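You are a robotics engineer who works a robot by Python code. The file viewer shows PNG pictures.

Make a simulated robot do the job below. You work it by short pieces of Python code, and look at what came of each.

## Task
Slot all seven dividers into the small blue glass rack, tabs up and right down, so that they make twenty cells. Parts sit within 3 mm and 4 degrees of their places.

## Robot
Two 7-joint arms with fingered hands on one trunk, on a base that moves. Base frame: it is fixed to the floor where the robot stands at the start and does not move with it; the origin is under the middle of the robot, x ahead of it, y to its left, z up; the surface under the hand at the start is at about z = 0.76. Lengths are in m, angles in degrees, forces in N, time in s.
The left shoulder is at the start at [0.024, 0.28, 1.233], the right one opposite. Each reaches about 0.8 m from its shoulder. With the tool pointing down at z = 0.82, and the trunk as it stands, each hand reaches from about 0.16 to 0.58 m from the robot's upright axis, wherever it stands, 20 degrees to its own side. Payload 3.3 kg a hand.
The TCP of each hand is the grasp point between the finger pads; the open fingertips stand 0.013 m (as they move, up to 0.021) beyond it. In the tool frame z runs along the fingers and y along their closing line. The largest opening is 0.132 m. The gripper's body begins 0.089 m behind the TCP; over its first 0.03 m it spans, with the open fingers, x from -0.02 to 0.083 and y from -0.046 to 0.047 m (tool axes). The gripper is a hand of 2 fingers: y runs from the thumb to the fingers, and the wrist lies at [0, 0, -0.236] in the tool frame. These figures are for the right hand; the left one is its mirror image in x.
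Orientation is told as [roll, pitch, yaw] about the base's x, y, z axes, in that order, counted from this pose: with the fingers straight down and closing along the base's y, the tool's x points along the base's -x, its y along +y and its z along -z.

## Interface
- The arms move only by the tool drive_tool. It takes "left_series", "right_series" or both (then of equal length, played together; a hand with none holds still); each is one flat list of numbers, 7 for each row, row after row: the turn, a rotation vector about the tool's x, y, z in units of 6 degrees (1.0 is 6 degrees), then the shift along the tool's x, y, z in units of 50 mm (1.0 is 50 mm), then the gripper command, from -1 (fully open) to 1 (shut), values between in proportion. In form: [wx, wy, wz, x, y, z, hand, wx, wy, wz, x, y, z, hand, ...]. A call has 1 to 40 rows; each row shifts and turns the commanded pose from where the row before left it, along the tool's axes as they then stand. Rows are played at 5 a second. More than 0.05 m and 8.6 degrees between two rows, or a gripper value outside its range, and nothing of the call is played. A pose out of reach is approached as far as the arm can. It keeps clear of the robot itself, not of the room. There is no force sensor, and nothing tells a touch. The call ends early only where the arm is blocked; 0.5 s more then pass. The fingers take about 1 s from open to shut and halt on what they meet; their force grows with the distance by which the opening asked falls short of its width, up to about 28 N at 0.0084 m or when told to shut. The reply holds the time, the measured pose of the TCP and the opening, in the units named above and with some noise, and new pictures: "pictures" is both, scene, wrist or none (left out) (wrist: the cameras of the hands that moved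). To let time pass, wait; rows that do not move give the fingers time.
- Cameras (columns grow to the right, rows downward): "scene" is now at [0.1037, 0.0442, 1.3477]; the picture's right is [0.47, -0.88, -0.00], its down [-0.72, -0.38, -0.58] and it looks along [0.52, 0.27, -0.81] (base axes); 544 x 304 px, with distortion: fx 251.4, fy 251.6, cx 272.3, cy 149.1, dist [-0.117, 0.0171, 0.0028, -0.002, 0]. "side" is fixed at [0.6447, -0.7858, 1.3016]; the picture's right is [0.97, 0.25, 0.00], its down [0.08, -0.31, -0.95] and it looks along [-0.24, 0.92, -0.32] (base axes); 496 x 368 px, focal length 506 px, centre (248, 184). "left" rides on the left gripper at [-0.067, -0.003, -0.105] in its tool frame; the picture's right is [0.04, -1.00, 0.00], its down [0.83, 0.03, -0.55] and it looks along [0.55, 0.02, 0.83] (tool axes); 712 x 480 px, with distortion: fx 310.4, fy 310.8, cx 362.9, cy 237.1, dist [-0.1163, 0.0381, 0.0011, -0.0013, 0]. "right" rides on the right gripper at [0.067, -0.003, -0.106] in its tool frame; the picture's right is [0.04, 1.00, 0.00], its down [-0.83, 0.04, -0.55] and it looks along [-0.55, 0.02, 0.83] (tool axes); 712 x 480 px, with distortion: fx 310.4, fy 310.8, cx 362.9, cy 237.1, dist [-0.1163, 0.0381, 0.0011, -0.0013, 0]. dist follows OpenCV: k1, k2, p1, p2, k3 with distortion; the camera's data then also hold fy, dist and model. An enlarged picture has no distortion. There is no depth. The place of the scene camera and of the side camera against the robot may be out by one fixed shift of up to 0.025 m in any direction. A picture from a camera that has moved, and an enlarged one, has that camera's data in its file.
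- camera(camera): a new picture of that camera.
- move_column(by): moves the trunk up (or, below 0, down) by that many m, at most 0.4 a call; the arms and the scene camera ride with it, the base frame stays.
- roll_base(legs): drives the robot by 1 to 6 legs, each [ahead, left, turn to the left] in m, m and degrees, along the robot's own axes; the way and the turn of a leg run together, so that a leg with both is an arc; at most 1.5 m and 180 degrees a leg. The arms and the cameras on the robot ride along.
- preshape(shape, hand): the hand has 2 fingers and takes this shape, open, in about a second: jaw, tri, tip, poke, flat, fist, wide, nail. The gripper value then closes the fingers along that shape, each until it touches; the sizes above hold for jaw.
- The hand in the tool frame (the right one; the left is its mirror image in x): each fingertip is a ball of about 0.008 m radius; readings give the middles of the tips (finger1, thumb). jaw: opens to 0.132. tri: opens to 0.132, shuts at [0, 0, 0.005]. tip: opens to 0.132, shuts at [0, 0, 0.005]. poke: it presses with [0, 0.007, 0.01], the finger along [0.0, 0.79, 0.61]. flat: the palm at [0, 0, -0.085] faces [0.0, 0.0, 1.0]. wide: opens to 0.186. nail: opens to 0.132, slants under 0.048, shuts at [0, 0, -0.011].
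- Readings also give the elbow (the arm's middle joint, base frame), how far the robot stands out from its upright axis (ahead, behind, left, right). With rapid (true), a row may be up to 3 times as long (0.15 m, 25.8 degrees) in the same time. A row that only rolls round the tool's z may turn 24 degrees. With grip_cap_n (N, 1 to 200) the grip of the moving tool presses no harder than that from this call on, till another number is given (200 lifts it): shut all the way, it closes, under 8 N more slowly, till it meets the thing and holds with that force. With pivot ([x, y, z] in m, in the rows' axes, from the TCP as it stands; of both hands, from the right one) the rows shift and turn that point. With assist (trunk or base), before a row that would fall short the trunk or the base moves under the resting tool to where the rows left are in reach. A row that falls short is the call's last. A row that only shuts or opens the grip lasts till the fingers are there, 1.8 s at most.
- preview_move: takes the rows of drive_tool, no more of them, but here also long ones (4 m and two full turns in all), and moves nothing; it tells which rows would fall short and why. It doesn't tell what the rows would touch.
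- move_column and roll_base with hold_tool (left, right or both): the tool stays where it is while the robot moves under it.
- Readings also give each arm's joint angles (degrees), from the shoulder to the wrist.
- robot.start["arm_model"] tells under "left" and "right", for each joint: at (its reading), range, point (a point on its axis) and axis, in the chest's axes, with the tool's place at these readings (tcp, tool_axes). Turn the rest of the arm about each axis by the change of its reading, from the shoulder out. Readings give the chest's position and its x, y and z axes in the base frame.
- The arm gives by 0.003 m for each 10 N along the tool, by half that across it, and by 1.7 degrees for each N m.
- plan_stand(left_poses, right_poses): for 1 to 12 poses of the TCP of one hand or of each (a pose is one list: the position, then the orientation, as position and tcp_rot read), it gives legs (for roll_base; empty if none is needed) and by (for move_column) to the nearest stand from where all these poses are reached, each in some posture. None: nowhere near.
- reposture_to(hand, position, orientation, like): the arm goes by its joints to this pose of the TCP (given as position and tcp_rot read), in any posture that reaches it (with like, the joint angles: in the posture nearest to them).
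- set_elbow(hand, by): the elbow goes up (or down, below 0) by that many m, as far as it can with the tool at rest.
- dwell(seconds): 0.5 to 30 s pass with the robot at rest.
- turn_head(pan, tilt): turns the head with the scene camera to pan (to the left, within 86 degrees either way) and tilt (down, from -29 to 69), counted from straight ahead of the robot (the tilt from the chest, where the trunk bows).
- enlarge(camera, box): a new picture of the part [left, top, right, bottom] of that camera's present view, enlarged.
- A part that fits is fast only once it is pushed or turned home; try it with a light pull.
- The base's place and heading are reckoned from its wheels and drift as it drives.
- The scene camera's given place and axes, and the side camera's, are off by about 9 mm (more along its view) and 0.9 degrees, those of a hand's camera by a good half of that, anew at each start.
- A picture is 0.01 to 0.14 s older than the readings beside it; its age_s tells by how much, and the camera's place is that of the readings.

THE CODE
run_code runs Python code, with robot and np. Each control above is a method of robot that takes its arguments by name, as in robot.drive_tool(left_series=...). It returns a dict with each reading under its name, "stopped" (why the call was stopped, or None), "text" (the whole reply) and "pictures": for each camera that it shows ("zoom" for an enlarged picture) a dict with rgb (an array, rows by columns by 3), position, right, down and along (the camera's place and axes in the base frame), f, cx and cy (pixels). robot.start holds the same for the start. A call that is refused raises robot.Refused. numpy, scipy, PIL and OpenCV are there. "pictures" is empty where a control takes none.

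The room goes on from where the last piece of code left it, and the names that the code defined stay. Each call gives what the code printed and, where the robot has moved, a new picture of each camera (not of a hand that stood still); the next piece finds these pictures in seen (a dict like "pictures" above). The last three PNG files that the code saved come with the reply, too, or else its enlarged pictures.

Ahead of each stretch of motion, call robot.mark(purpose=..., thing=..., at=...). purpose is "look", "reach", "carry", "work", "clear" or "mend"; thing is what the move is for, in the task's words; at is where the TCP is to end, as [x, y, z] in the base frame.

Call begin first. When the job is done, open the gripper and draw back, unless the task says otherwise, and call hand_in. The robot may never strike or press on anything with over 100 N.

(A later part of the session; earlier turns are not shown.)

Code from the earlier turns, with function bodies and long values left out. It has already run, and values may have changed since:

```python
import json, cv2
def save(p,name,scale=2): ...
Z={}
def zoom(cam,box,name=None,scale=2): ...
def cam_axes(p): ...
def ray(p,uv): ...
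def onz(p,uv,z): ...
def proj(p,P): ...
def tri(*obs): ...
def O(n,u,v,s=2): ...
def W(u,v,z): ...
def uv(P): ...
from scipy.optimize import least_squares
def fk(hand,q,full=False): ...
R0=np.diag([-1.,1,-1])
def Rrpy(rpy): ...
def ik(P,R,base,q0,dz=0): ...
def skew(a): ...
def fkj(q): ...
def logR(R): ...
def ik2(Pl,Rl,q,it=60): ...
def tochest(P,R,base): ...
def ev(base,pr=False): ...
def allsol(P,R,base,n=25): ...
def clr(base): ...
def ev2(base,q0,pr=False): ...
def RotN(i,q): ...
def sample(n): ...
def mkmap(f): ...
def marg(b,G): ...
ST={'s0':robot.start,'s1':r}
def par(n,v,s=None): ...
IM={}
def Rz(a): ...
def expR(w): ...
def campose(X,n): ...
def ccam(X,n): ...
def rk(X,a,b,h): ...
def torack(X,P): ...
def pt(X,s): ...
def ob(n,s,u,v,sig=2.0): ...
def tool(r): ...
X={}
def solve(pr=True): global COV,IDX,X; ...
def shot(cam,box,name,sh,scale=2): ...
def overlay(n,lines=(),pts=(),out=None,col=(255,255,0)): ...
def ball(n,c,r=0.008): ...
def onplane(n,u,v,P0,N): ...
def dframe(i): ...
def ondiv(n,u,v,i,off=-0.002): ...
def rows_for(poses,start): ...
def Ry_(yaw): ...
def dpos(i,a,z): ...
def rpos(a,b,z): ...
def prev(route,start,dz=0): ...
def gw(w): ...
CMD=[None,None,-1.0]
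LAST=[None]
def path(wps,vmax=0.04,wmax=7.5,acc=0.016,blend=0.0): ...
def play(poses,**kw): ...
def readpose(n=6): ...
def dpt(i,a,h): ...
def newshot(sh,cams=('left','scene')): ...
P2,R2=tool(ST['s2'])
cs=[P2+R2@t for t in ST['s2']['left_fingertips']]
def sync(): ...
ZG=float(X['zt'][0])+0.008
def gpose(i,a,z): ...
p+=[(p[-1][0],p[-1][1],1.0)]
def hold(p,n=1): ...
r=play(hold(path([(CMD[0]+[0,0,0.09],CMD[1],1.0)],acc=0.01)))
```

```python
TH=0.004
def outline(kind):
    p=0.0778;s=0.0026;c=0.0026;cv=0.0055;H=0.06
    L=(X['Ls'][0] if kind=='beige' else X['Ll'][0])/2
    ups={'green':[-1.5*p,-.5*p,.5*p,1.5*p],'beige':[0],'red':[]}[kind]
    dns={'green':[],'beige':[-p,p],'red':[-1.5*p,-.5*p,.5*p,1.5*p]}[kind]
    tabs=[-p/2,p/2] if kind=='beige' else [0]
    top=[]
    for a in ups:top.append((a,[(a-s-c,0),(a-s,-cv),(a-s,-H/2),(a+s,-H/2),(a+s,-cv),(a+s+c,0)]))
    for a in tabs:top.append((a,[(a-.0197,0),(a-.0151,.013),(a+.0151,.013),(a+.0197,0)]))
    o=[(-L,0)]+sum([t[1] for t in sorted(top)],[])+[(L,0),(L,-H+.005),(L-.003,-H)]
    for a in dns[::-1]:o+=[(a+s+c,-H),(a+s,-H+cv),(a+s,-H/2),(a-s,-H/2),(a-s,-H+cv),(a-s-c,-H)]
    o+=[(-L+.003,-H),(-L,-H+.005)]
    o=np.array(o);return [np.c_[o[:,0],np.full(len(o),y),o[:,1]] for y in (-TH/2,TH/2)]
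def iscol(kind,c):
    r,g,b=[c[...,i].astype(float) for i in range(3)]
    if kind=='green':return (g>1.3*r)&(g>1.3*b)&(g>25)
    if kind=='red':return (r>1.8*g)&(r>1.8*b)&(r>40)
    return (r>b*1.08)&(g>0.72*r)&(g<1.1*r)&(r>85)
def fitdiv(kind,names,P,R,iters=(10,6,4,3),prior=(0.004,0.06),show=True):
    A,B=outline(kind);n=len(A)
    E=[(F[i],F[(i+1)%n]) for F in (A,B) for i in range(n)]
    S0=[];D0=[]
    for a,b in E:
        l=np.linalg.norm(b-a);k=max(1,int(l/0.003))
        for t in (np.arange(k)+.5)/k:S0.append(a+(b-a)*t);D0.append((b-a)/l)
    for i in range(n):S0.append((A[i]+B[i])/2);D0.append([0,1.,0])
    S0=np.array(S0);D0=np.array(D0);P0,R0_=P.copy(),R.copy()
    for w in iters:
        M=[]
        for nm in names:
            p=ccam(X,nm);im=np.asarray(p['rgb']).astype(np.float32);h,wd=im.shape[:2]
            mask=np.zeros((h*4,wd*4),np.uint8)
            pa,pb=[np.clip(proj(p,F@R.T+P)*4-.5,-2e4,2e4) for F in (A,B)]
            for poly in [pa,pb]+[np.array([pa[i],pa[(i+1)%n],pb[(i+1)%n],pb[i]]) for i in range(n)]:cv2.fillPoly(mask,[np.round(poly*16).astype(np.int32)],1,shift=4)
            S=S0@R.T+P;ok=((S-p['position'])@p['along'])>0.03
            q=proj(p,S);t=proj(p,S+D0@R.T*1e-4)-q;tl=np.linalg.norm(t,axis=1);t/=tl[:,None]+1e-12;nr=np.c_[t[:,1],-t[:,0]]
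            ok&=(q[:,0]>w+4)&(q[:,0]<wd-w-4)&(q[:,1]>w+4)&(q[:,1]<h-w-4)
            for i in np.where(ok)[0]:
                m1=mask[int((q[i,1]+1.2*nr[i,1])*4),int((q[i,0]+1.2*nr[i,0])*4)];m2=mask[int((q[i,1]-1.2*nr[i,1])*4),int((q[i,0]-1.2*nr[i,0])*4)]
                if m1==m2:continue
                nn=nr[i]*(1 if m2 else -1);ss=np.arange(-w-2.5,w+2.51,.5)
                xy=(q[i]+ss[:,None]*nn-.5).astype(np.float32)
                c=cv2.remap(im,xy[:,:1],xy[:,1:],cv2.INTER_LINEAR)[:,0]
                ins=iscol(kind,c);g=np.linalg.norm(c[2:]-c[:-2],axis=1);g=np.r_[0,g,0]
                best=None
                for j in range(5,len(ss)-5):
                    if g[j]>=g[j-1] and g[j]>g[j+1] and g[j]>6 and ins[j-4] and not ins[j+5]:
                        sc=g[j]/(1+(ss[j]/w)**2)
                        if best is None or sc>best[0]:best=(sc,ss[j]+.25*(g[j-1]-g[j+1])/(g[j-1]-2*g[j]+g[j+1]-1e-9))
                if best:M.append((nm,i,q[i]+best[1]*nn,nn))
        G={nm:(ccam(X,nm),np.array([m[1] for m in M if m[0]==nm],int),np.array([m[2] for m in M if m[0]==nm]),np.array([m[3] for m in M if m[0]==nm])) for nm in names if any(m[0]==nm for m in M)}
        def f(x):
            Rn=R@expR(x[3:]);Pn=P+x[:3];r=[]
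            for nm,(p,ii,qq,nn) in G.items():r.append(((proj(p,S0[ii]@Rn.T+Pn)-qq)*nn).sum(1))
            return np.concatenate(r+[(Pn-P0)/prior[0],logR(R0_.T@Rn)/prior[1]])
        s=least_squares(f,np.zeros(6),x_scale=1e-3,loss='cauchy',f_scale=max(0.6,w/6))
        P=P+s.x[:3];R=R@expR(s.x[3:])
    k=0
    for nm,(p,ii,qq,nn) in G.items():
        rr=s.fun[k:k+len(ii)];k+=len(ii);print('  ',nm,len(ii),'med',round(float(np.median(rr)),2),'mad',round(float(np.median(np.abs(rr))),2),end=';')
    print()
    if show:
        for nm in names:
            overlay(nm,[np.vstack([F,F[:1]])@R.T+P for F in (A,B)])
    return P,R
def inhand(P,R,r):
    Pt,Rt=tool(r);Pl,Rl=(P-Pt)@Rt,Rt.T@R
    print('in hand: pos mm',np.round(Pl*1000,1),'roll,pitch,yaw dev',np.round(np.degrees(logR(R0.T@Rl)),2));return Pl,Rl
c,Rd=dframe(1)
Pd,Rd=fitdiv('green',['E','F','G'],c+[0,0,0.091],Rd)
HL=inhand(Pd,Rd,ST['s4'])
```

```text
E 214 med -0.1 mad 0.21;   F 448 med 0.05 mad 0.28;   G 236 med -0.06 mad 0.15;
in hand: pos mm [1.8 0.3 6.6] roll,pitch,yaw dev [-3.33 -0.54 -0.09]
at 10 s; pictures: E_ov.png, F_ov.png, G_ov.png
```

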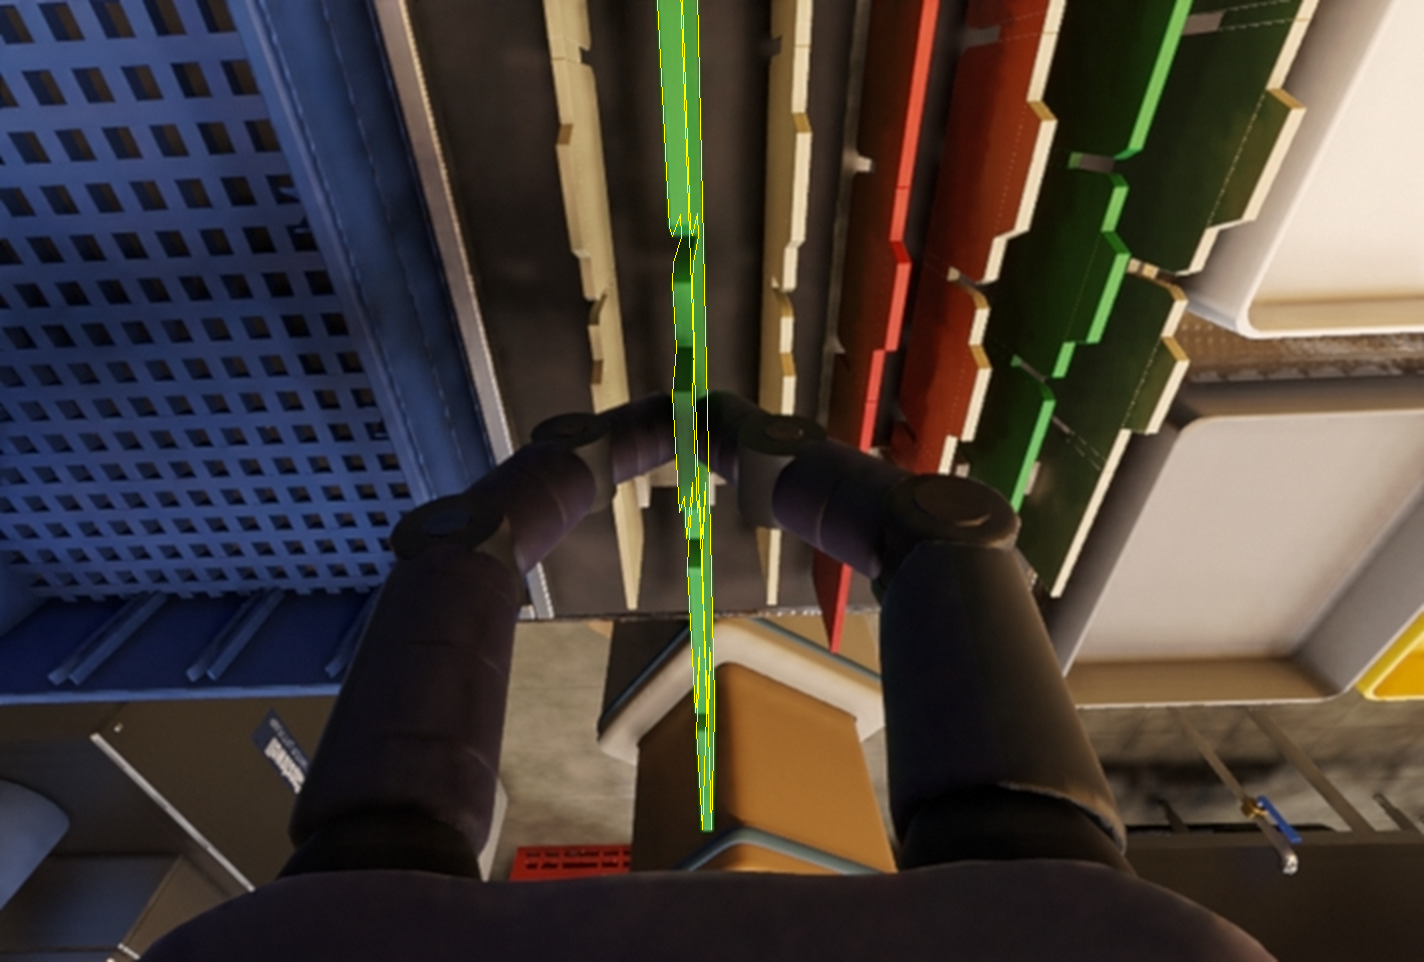

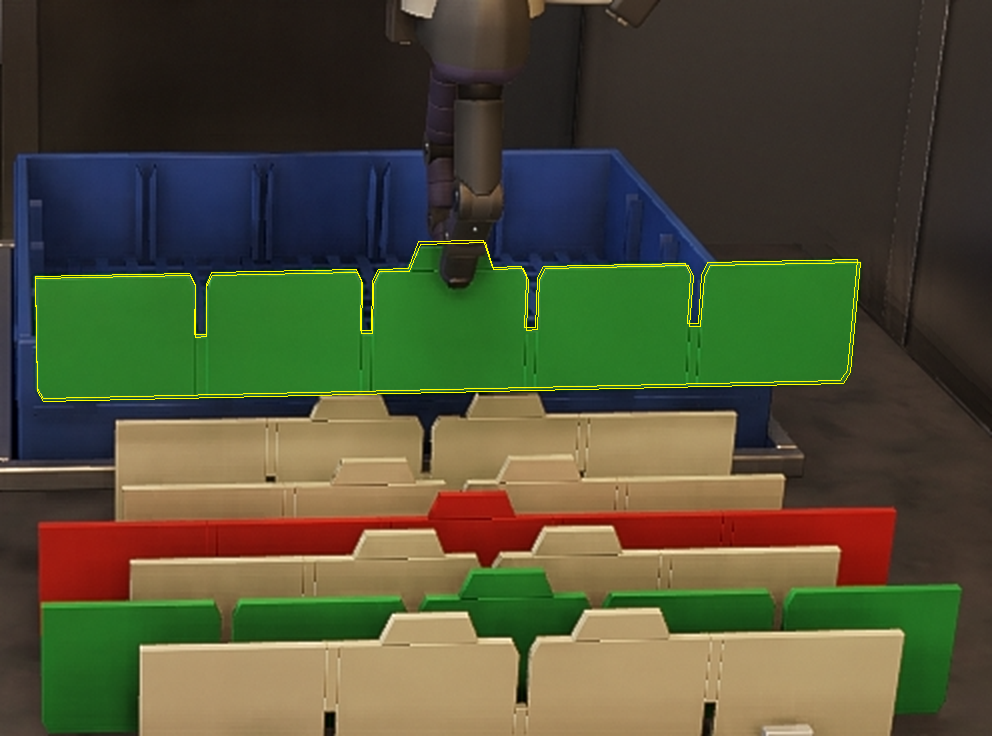

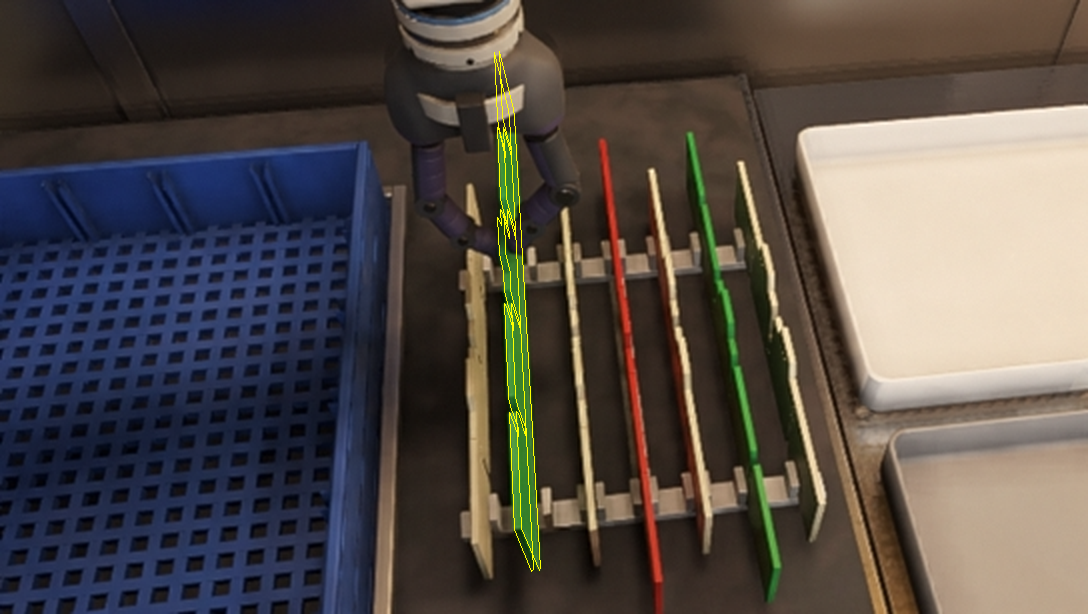

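```python
def tcp_for(Pd,Rd,HL):
    Rt=Rd@HL[1].T;return Pd-Rt@HL[0],Rt
def slot(a,b,top,cross=False):
    return rpos(a,b,top),Rz(np.radians(X['rack'][3]+(90 if cross else 0)))
ZR=float(X['rack'][2]);pb=float(X['pb'][0]);pa=float(X['pa'][0])
ZSEAT=ZR-float(X['H'][0])+0.06;ZHOV=ZR+0.066
r=play(hold(path([(*tcp_for(*slot(0,pb,0.944),HL),1.0,(0.04,0.012)),(*tcp_for(*slot(0,pb,ZHOV),HL),1.0)],acc=0.01),2));ST['s5']=r
def box_of(cam,pts,m=12):
    p=dict(robot.camera(camera=cam)['pictures'][cam]);Z['_t']=p;IM['_t']=(cam,'side' if cam=='side' else 'x');q=proj(ccam(X,'_t'),pts);h,w=p['rgb'].shape[:2]
    return [int(max(0,q[:,0].min()-m)),int(max(0,q[:,1].min()-m)),int(min(w,q[:,0].max()+m)),int(min(h,q[:,1].max()+m))]
def snap(cam,box,name,sh):
    Z[name]=zoom(cam,box);IM[name]=(cam,'side' if cam=='side' else sh)
def measure(kind,sh,HL,cams=('left','side','scene'),show=True):
    Pt,Rt=tool(LAST[0]);P,R=Pt+Rt@HL[0],Rt@HL[1]
    pts=outline(kind)[0]@R.T+P;names=[]
    for cam in cams:
        n=sh+cam
        snap(cam,[250,0,500,480] if cam=='left' else box_of(cam,pts),n,sh);names.append(n)
    P,R=fitdiv(kind,names,P,R,show=False)
    HL=inhand(P,R,LAST[0]);report(kind,P,R)
    if show:
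        for n in names:overlay(n,[np.vstack([F,F[:1]])@R.T+P for F in outline(kind)]+racklines())
    return HL,P,R
def report(kind,P,R):
    L=(X['Ls'][0] if kind=='beige' else X['Ll'][0])/2
    for nm,q in [('near top',(-L,0,0)),('near bot',(-L,0,-.06)),('far top',(L,0,0)),('far bot',(L,0,-.06))]:print('  ',nm,np.round(torack(X,P+R@q)*1000,1),end='')
    print()
def racklines():
    Ls=[[pt(X,('icorner',a,b)) for a,b in [(1,1),(1,-1),(-1,-1),(-1,1),(1,1)]]]
    for w in (1,-1):
        for sd in (1,-1):
            for b in (-1,0,1):Ls.append([pt(X,('ga',w,b,sd,e)) for e in (0,1)])
            for a in (-1.5,-.5,.5,1.5):Ls.append([pt(X,('gb',w,a,sd,e)) for e in (0,1)])
    return Ls
HL,Pd,Rd=measure('green','s5',HL)
```

```text
t 14.3 rows 15 stopped None pos [0.4471 0.518  0.9353] err mm [ 1.2 -0.8 -0.8] rot [3.3, 0.3, 17.0] rot err [ 0.04 -0.23 -0.23] w 0.0002 [[-0.0001, 0.0072, 0.0048], [0.0009, -0.0072, 0.0033]] q [110.5, 95.4, -123.4, 88.6, -78.4, -4.3, -150.8]
   s5left 211 med -0.09 mad 0.26;   s5side 488 med -0.02 mad 0.21;   s5scene 293 med -0.04 mad 0.17;
in hand: pos mm [ 2.3 -0.1  6.9] roll,pitch,yaw dev [-3.7  -0.42 -0.06]
   near top [-193.    76.9   64.5]   near bot [-192.8   76.5    4.5]   far top [193.8  75.7  65.3]   far bot [193.9  75.2   5.3]
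at 14 s; pictures: scene, left, side, s5left_ov.png, s5side_ov.png, s5scene_ov.png
```

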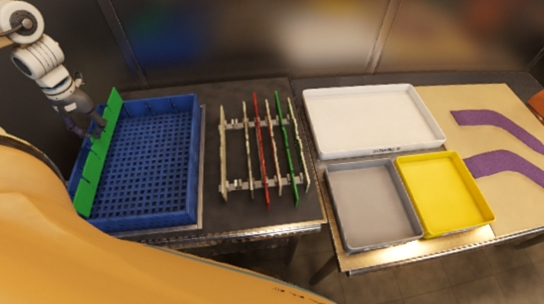

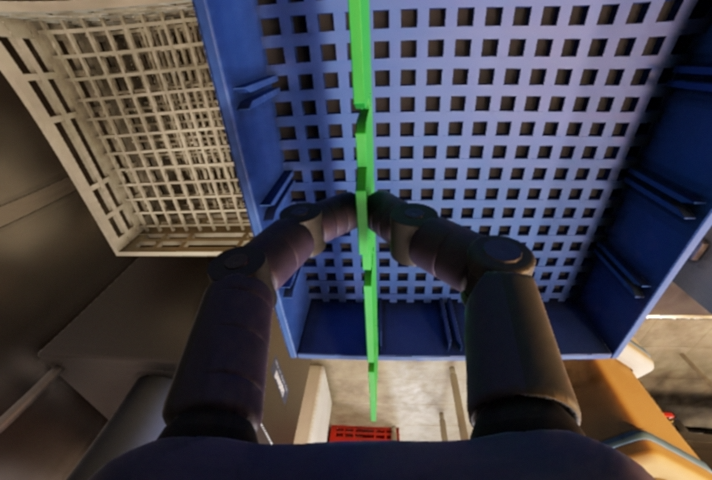

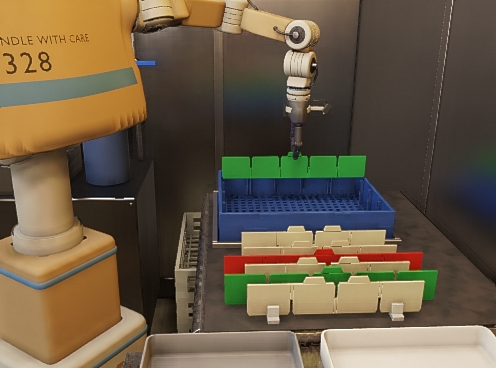

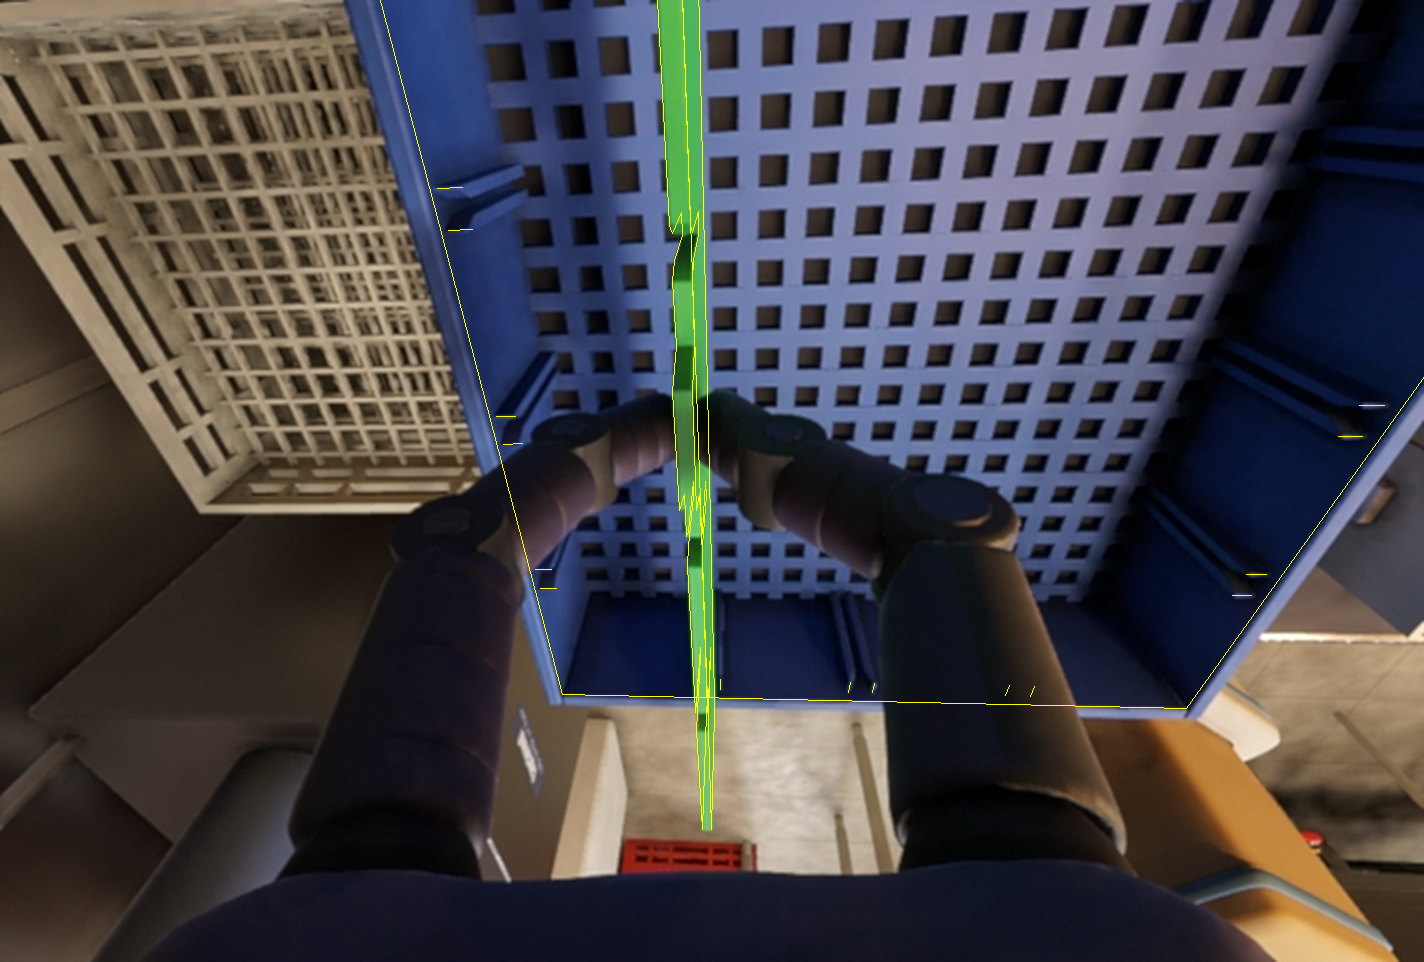

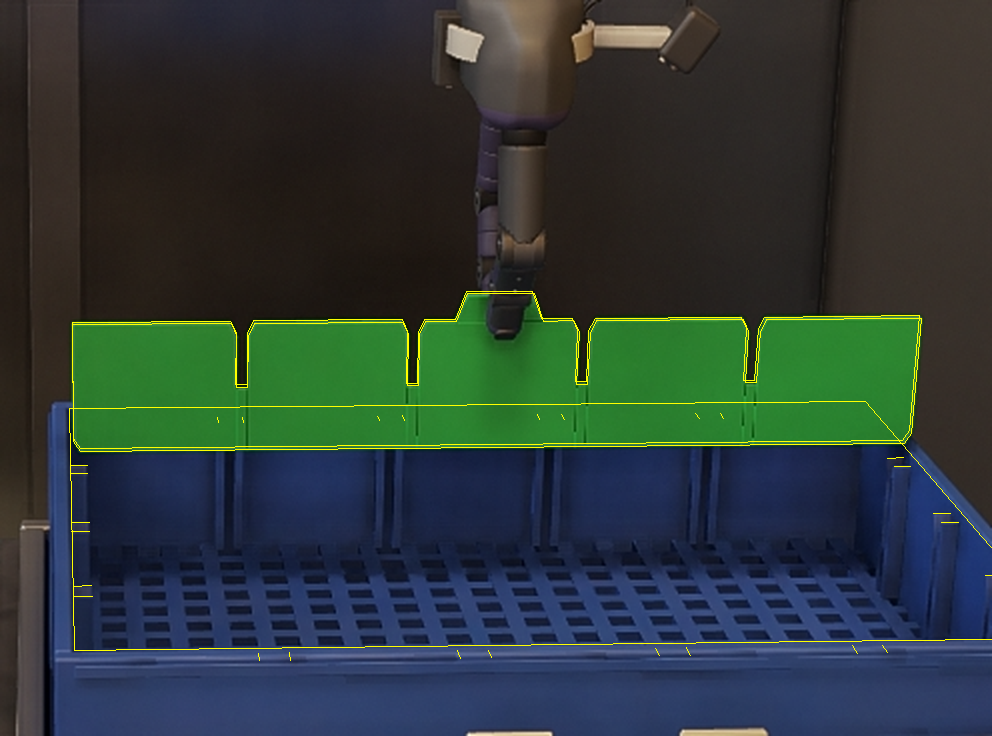

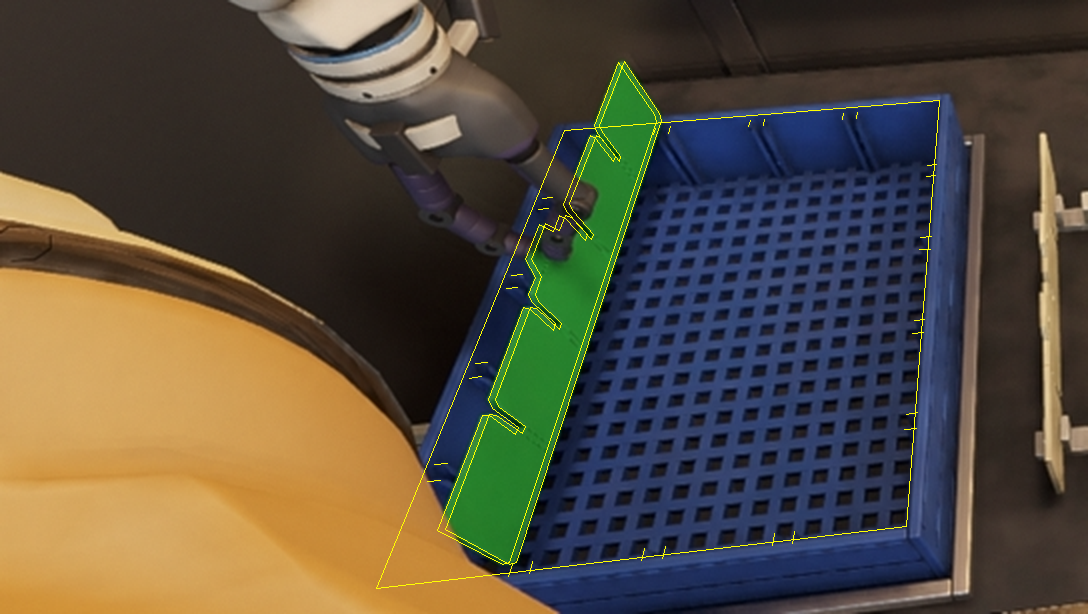

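```python
shot('left',[270,280,480,400],'H','s5');shot('left',[540,140,712,375],'I','s5');shot('left',[210,40,330,240],'J','s5')
```

```text
at 14 s; pictures: H.png, I.png, J.png
```

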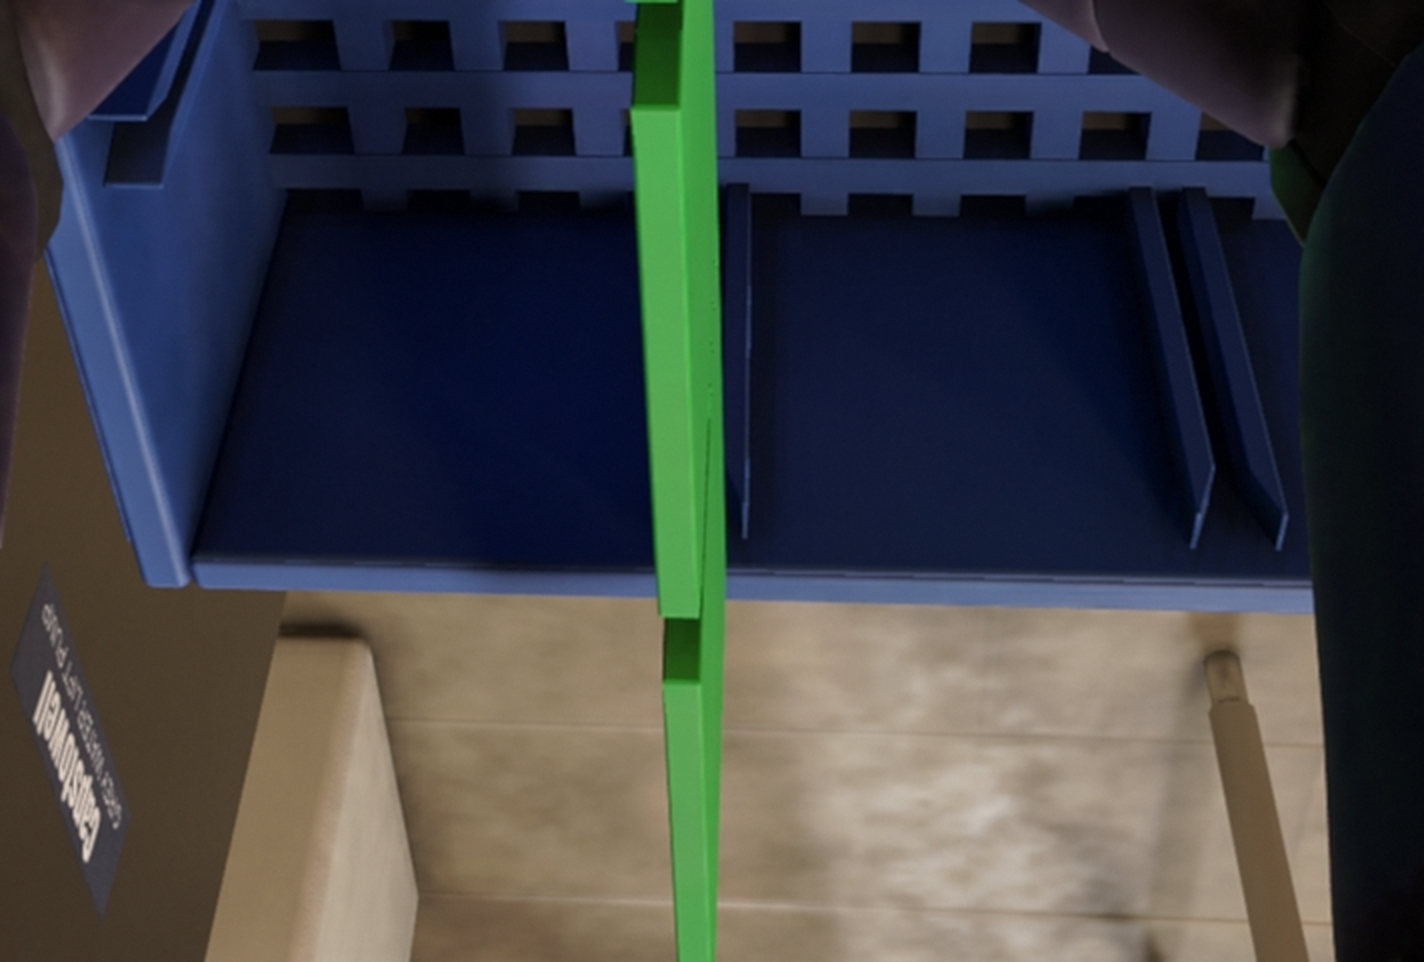

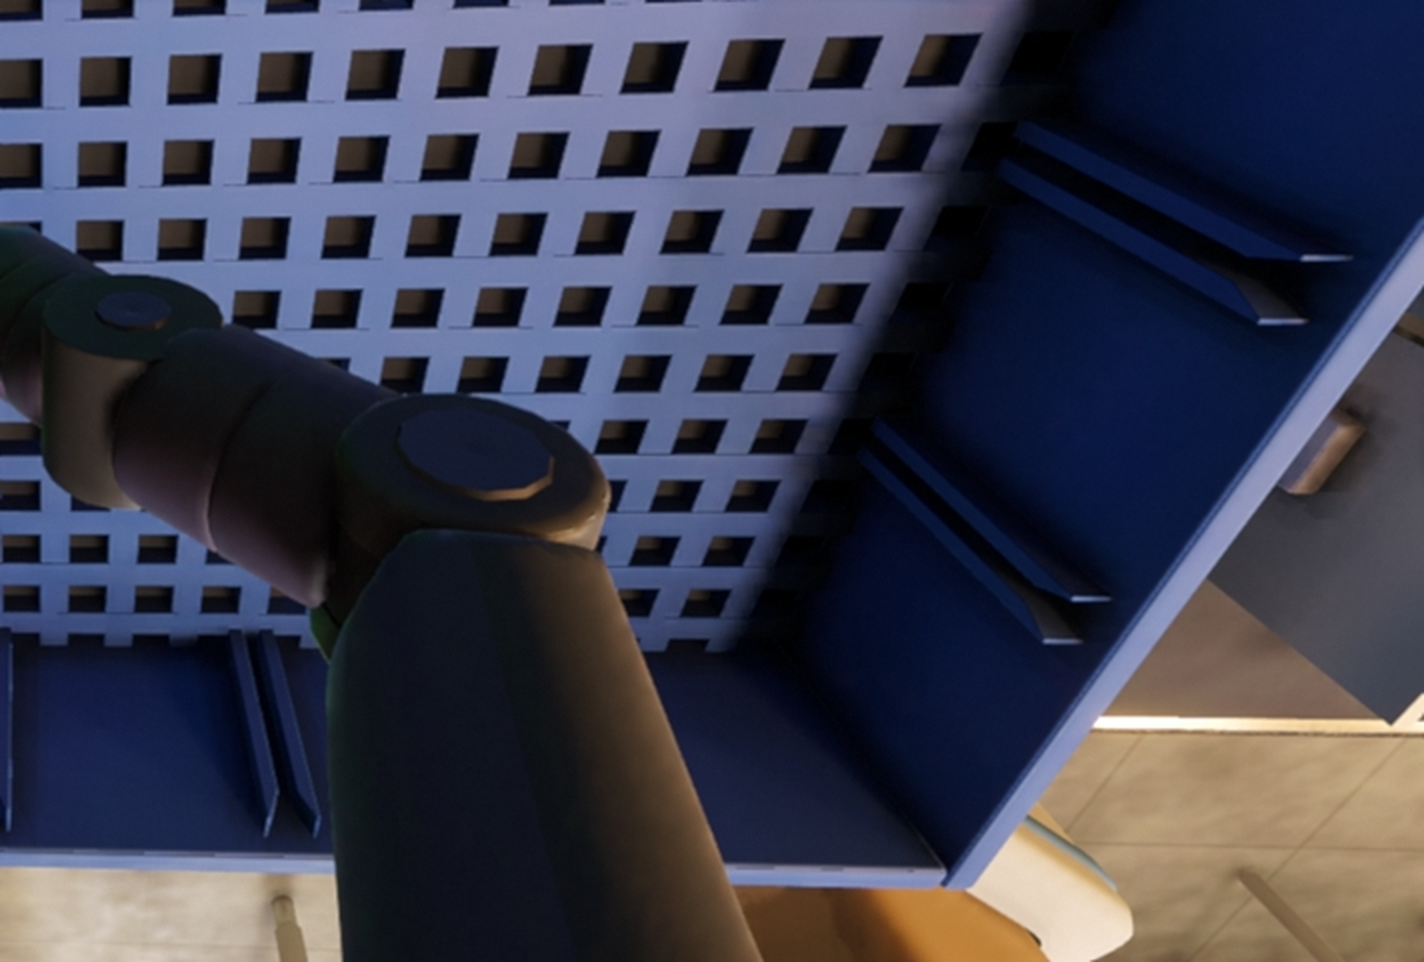

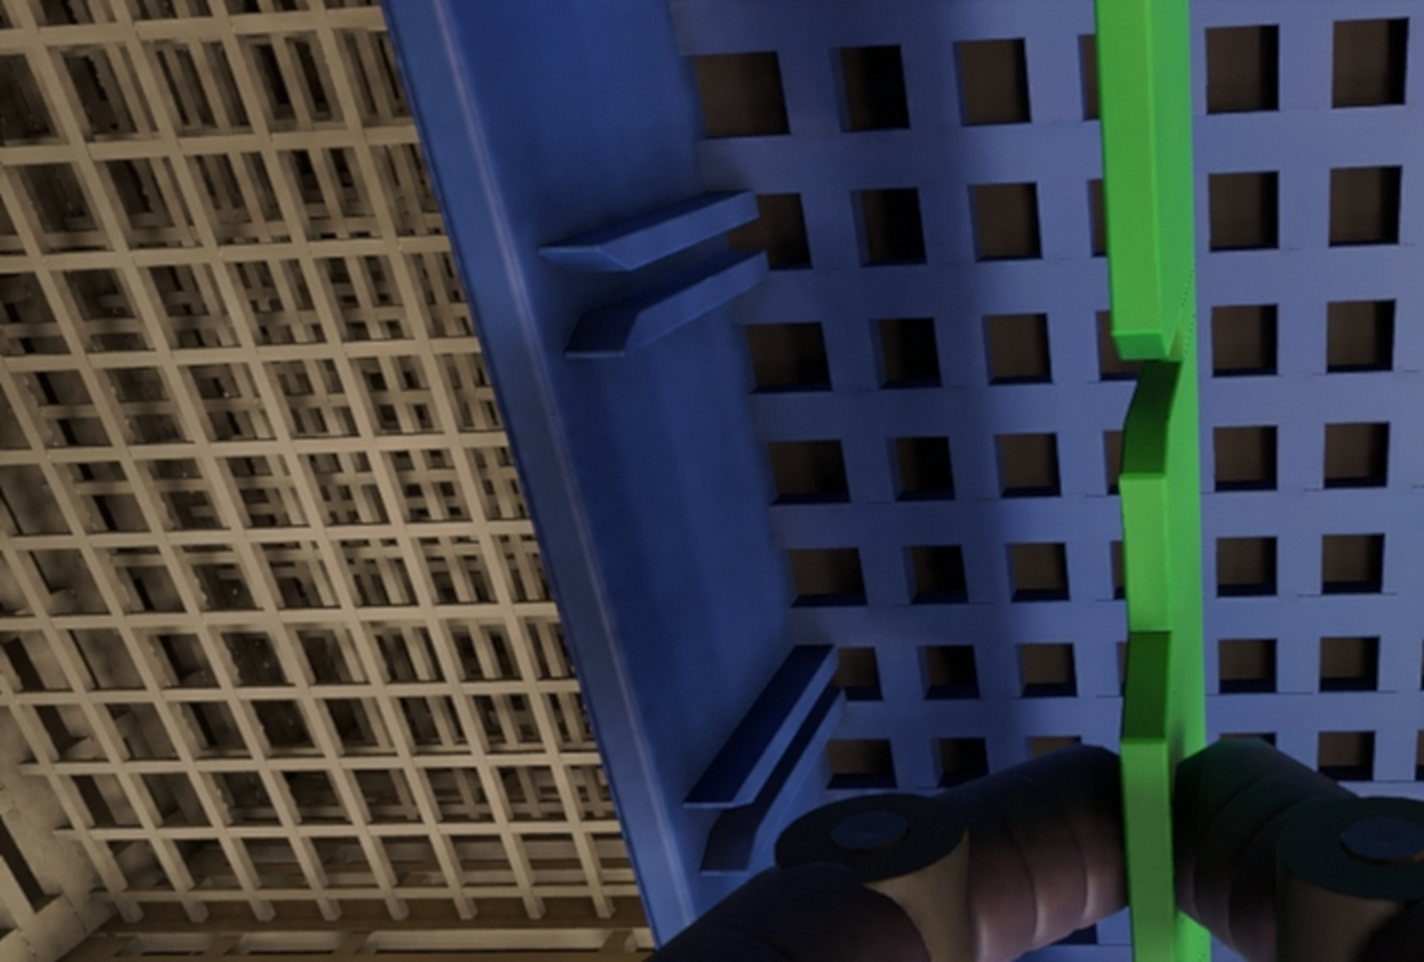

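```python
newshot('s5')
for s,u,v in [(('ga',-1,1,-1,0),745,538),(('ga',-1,0,1,0),1193,548),(('ga',-1,0,1,1),1198,513),(('ga',-1,0,-1,0),1279,550),(('ga',-1,0,-1,1),1285,515),(('ga',-1,1,-1,2),738,184),(('ga',-1,0,1,2),1140,187),(('ga',-1,0,-1,2),1193,188),(('gb',1,-1.5,1,0),90,118),(('gb',1,-1.5,1,1),147,119),(('gb',1,-1.5,-1,0),104,184),(('gb',1,-1.5,-1,1),161,185)]:ob('H',s,u,v,2.5)
for s,u,v in [(('gb',-1,-.5,1,0),1352,258),(('gb',-1,-.5,1,1),1301,258),(('gb',-1,-.5,-1,0),1307,321),(('gb',-1,-.5,-1,1),1257,322),(('gb',-1,-1.5,1,0),1111,599),(('gb',-1,-1.5,1,1),1070,599),(('gb',-1,-1.5,-1,0),1082,641),(('gb',-1,-1.5,-1,1),1042,641),(('gb',-1,-.5,1,2),1017,129),(('gb',-1,-.5,-1,2),1002,166)]:ob('I',s,u,v,2.5)
for s,u,v in [(('gb',1,.5,1,0),540,250),(('gb',1,.5,1,1),600,248),(('gb',1,.5,-1,0),565,355),(('gb',1,.5,-1,1),624,353),(('gb',1,-.5,1,0),684,805),(('gb',1,-.5,1,1),733,805),(('gb',1,-.5,-1,0),700,872),(('gb',1,-.5,-1,1),747,871),(('gb',1,.5,1,2),754,204),(('gb',1,.5,-1,2),766,266)]:ob('J',s,u,v,2.5)
for s,u,v in [(('ga',1,0,1,0),750,121),(('ga',1,0,-1,0),764,120),(('ga',1,-1,1,0),843,114),(('ga',1,-1,-1,0),858,113),(('corner',1,-1),949,94),(('corner',-1,-1),919,541)]:pass
solve();print(X['n_left_s5'])
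Pd,Rd=fitdiv('green',['s5left','s5side','s5scene','H','J'],Pd,Rd,iters=(4,3),show=False);HL=inhand(Pd,Rd,LAST[0]);report('green',Pd,Rd)
```

```text
rms 0.520185684435757 bad []
rack [ 0.4668  0.4448  0.8636 17.1199] [0.0005 0.0005 0.0008 0.1022]
La [0.2017] [0.0005]
Lb [0.1628] [0.0005]
Ia [0.1942] [0.0003]
Ib [0.1552] [0.0003]
pa [0.0778] [0.0002]
pb [0.0778] [0.0002]
g [0.006] [0.0001]
d [0.0052] [0.0005]
e [0.0077] [0.0001]
H [0.0707] [0.0006]
rc [0.0045] [0.0001]
Ll [0.3869] [0.0008]
Ls [0.3093] [0.0007]
zt [0.8523] [0.0006]
dv0 [ 0.5383  0.214  17.1607] [0.0004 0.0004 0.1561]
dv1 [ 0.5489  0.1795 17.0657] [0.0004 0.0004 0.131 ]
dv2 [ 0.5595  0.1452 17.1592] [0.0004 0.0004 0.1435]
dv3 [ 0.5702  0.111  17.1599] [0.0004 0.0005 0.1346]
dv4 [ 0.5808  0.0767 17.1909] [0.0004 0.0005 0.1465]
dv5 [ 0.5915  0.0425 17.1964] [0.0005 0.0006 0.1368]
dv6 [ 0.6021  0.0081 17.2074] [0.0005 0.0006 0.1603]
side [-0.007   0.0027  0.0101  0.0012  0.0098 -0.0059] [0.0018 0.0012 0.002  0.0009 0.0016 0.001 ]
scene [-0.0056  0.0072 -0.0028 -0.0065  0.0041 -0.0118] [0.0037 0.0054 0.0059 0.0019 0.002  0.0018]
sshift [-0.0068  0.0079 -0.0052] [0.0039 0.0039 0.007 ]
left [ 0.      0.0072 -0.0042  0.0059 -0.0023  0.001 ] [0.0005 0.0004 0.0005 0.0014 0.0014 0.0016]
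odo [ 0.0005  0.0008 -0.0057] [0.001  0.0009 0.0017]
[ 0.0002 -0.0002  0.0003  0.0002  0.      0.0007]
   s5left 206 med -0.06 mad 0.28;   s5side 492 med -0.02 mad 0.25;   s5scene 293 med 0.14 mad 0.46;   H 96 med -0.1 mad 0.32;   J 64 med 0.01 mad 0.3;
in hand: pos mm [ 2.4 -0.3  6.5] roll,pitch,yaw dev [-3.67 -0.44 -0.11]
   near top [-193.2   76.6   64.8]   near bot [-193.    76.2    4.8]   far top [193.7  75.   65.7]   far bot [193.9  74.6   5.7]
at 14 s; pictures: none, as the robot has not moved
```

```python
def goal(Pd,Rd,HL,gain=1.0):
    """commanded TCP pose that brings the held divider to (Pd,Rd), allowing for the present tracking offset"""
    Pt,Rt=tcp_for(Pd,Rd,HL);Pm,Rm=tool(LAST[0])
    return Pt+gain*(CMD[0]-Pm),expR(gain*logR(CMD[1]@Rm.T))@Rt
g0=goal(*slot(0,pb,ZR+0.063),HL);g1=goal(*slot(0,pb,ZR+0.038),HL)
p=[(*g0,1.0)]+[(g0[0]+(g1[0]-g0[0])*t,g0[1],1.0) for t in (0.15,0.4,0.7,1.0)]
r=play(hold(p));HL,Pd,Rd=measure('green','s6',HL)
```

```text
t 15.7 rows 6 stopped None pos [0.4467 0.5202 0.9086] err mm [ 1.6 -0.3 -0.1] rot [3.8, 0.4, 17.5] rot err [ 0.18 -0.23  0.03] w 0.0005 [[-0.0001, 0.0072, 0.0048], [0.0009, -0.0072, 0.0033]] q [106.4, 93.2, -127.7, 87.2, -70.5, -3.0, -149.6]
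   s6left 213 med -0.11 mad 0.24;   s6side 453 med 0.14 mad 0.25;   s6scene 283 med -0.09 mad 0.14;
in hand: pos mm [2.7 0.7 5.6] roll,pitch,yaw dev [-3.8   0.25 -0.22]
   near top [-193.2   78.4   41.8]   near bot [-193.9   78.4  -18.2]   far top [193.7  79.6  37.3]   far bot [193.   79.6 -22.7]
at 16 s; pictures: scene, left, side, s6left_ov.png, s6side_ov.png, s6scene_ov.png
```

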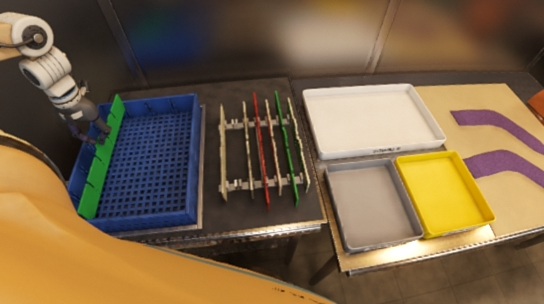

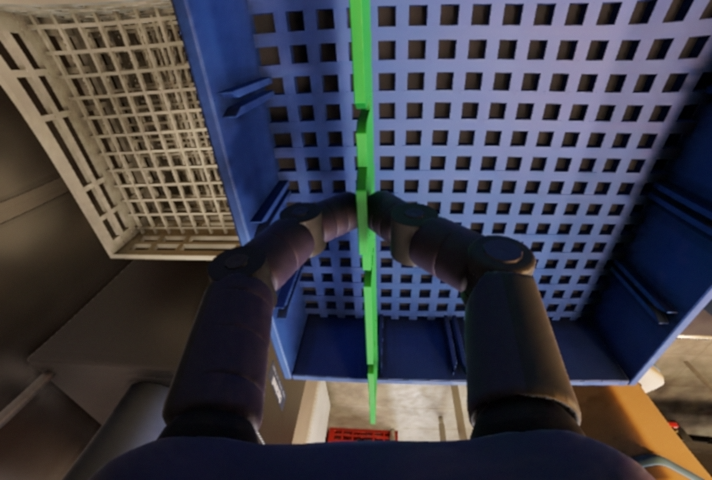

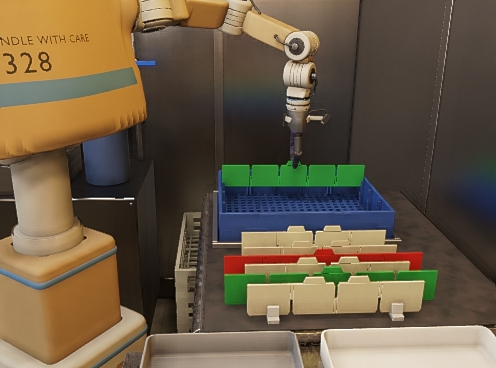

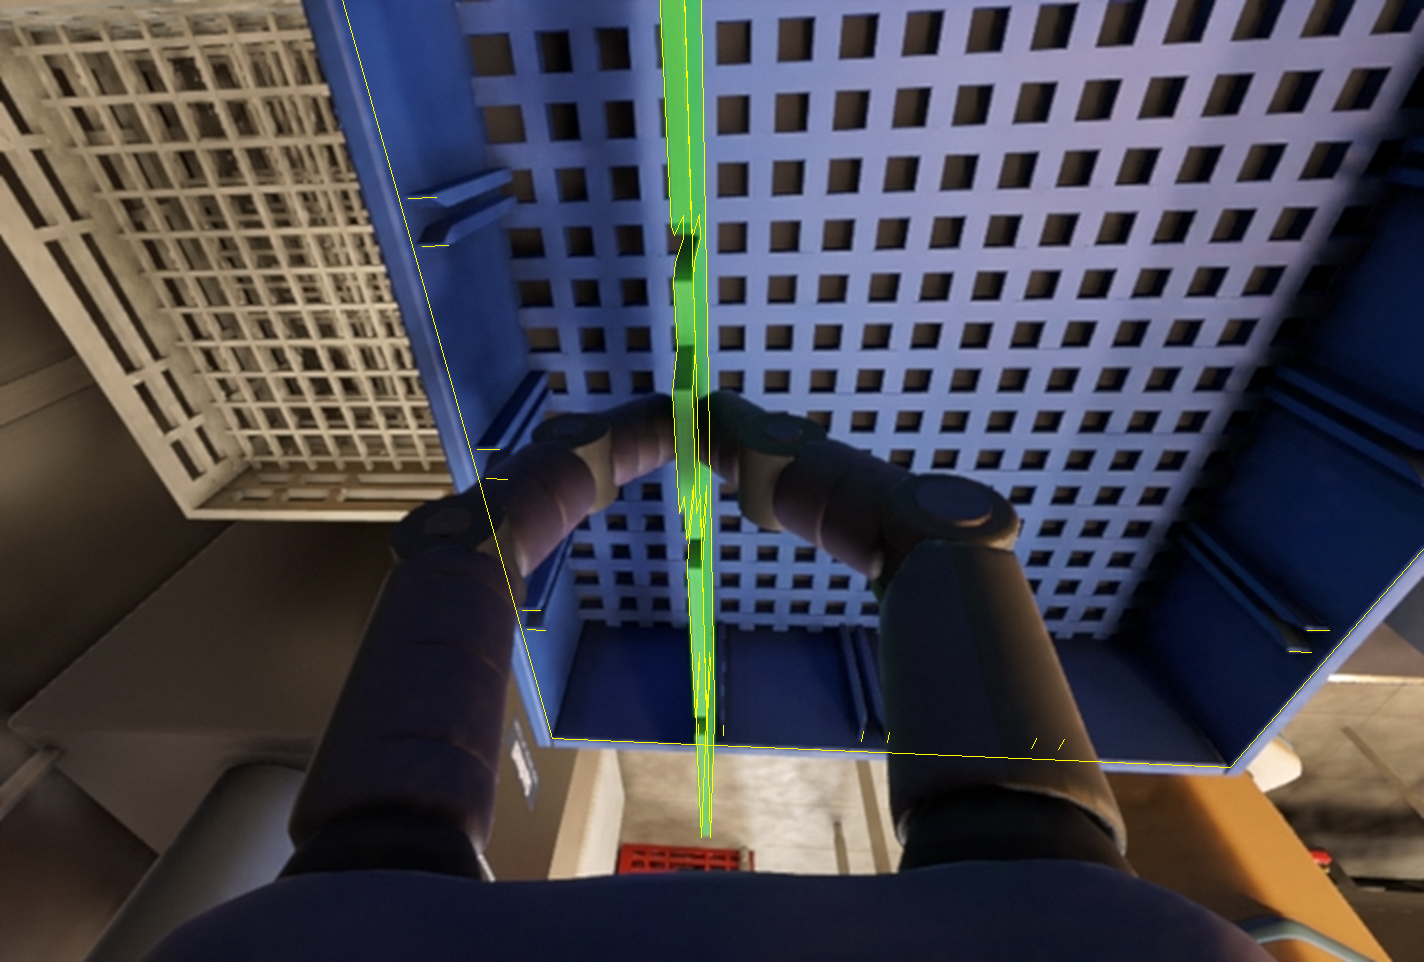

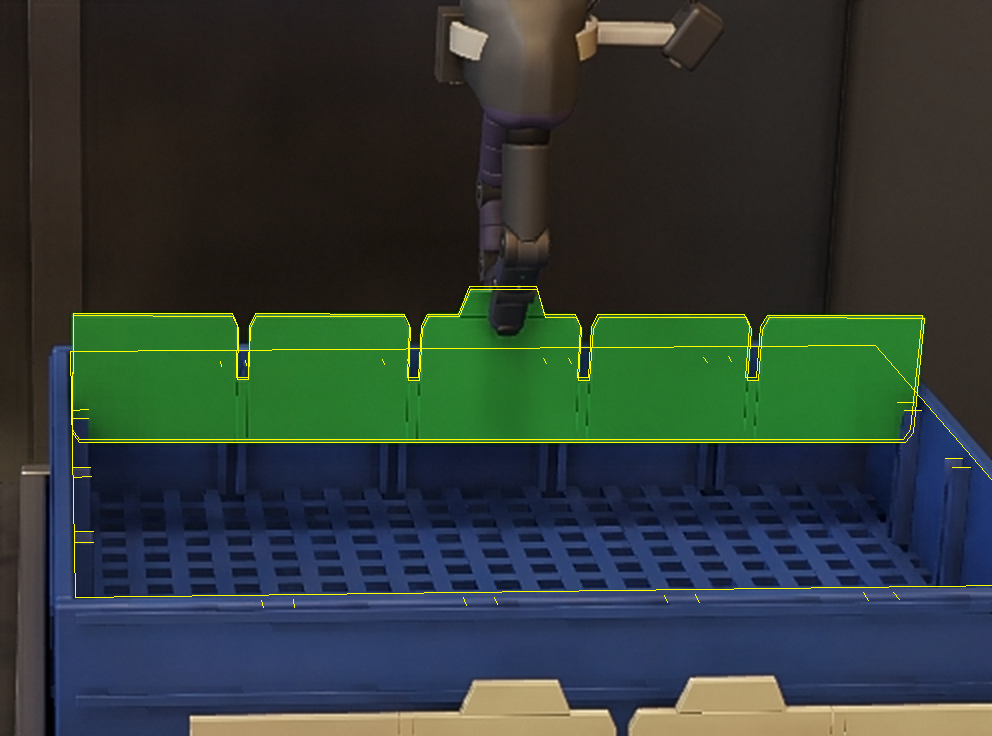

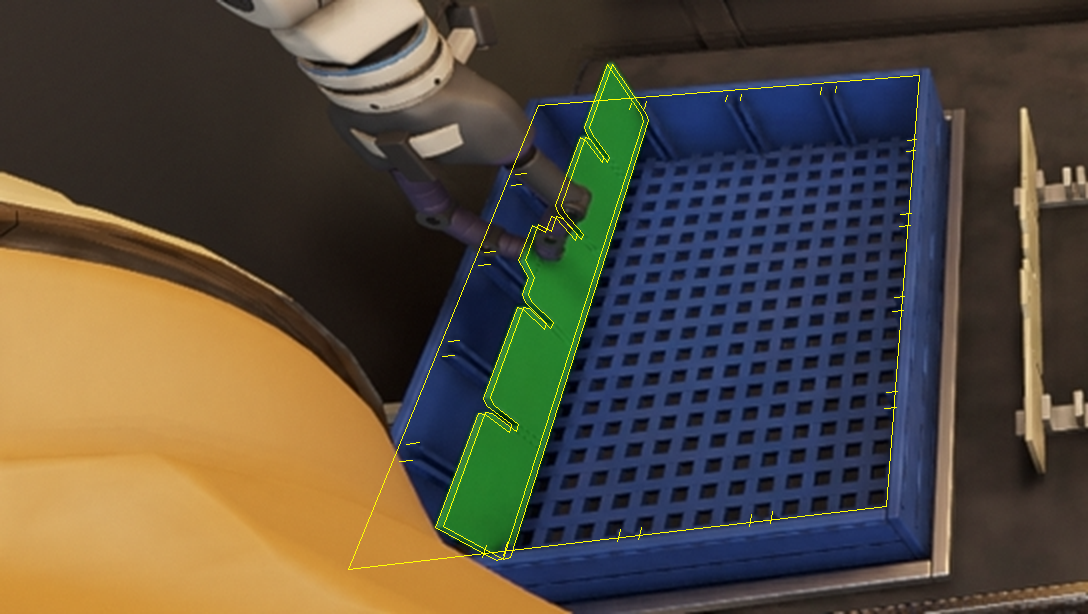

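```python
ZSEAT=ZR-float(X['H'][0])+0.06
robot.mark(purpose='work',thing='green divider',at=[float(x) for x in rpos(0,pb,0.857)])
Rr=Rz(np.radians(X['rack'][3]))
tgt=CMD[0]+Rr@[0.0003,-0.0007,0]+[0,0,ZSEAT-Pd[2]-0.002]
r=play(hold(path([(tgt,CMD[1],1.0)],vmax=0.012,acc=0.005)));HL,Pd,Rd=measure('green','s7',HL)
```

```text
t 17.4 rows 8 stopped None pos [0.4465 0.5209 0.8579] err mm [0.9 0.9 1.5] rot [3.7, 0.4, 17.5] rot err [ 0.08 -0.26  0.03] w 0.0005 [[-0.0001, 0.0072, 0.0048], [0.0009, -0.0072, 0.0033]] q [95.9, 86.4, -135.3, 82.8, -52.8, 2.0, -146.0]
   s7left 203 med -0.11 mad 0.27;   s7side 396 med 0.11 mad 0.35;   s7scene 253 med 0.04 mad 1.05;
in hand: pos mm [ 2.6 -1.9  4.5] roll,pitch,yaw dev [-4.67 -0.43 -0.36]
   near top [-193.1   77.   -10.4]   near bot [-193.1   76.   -70.4]   far top [193.8  77.1 -10.2]   far bot [193.8  76.1 -70.2]
at 17 s; pictures: scene, left, side, s7left_ov.png, s7side_ov.png, s7scene_ov.png
```

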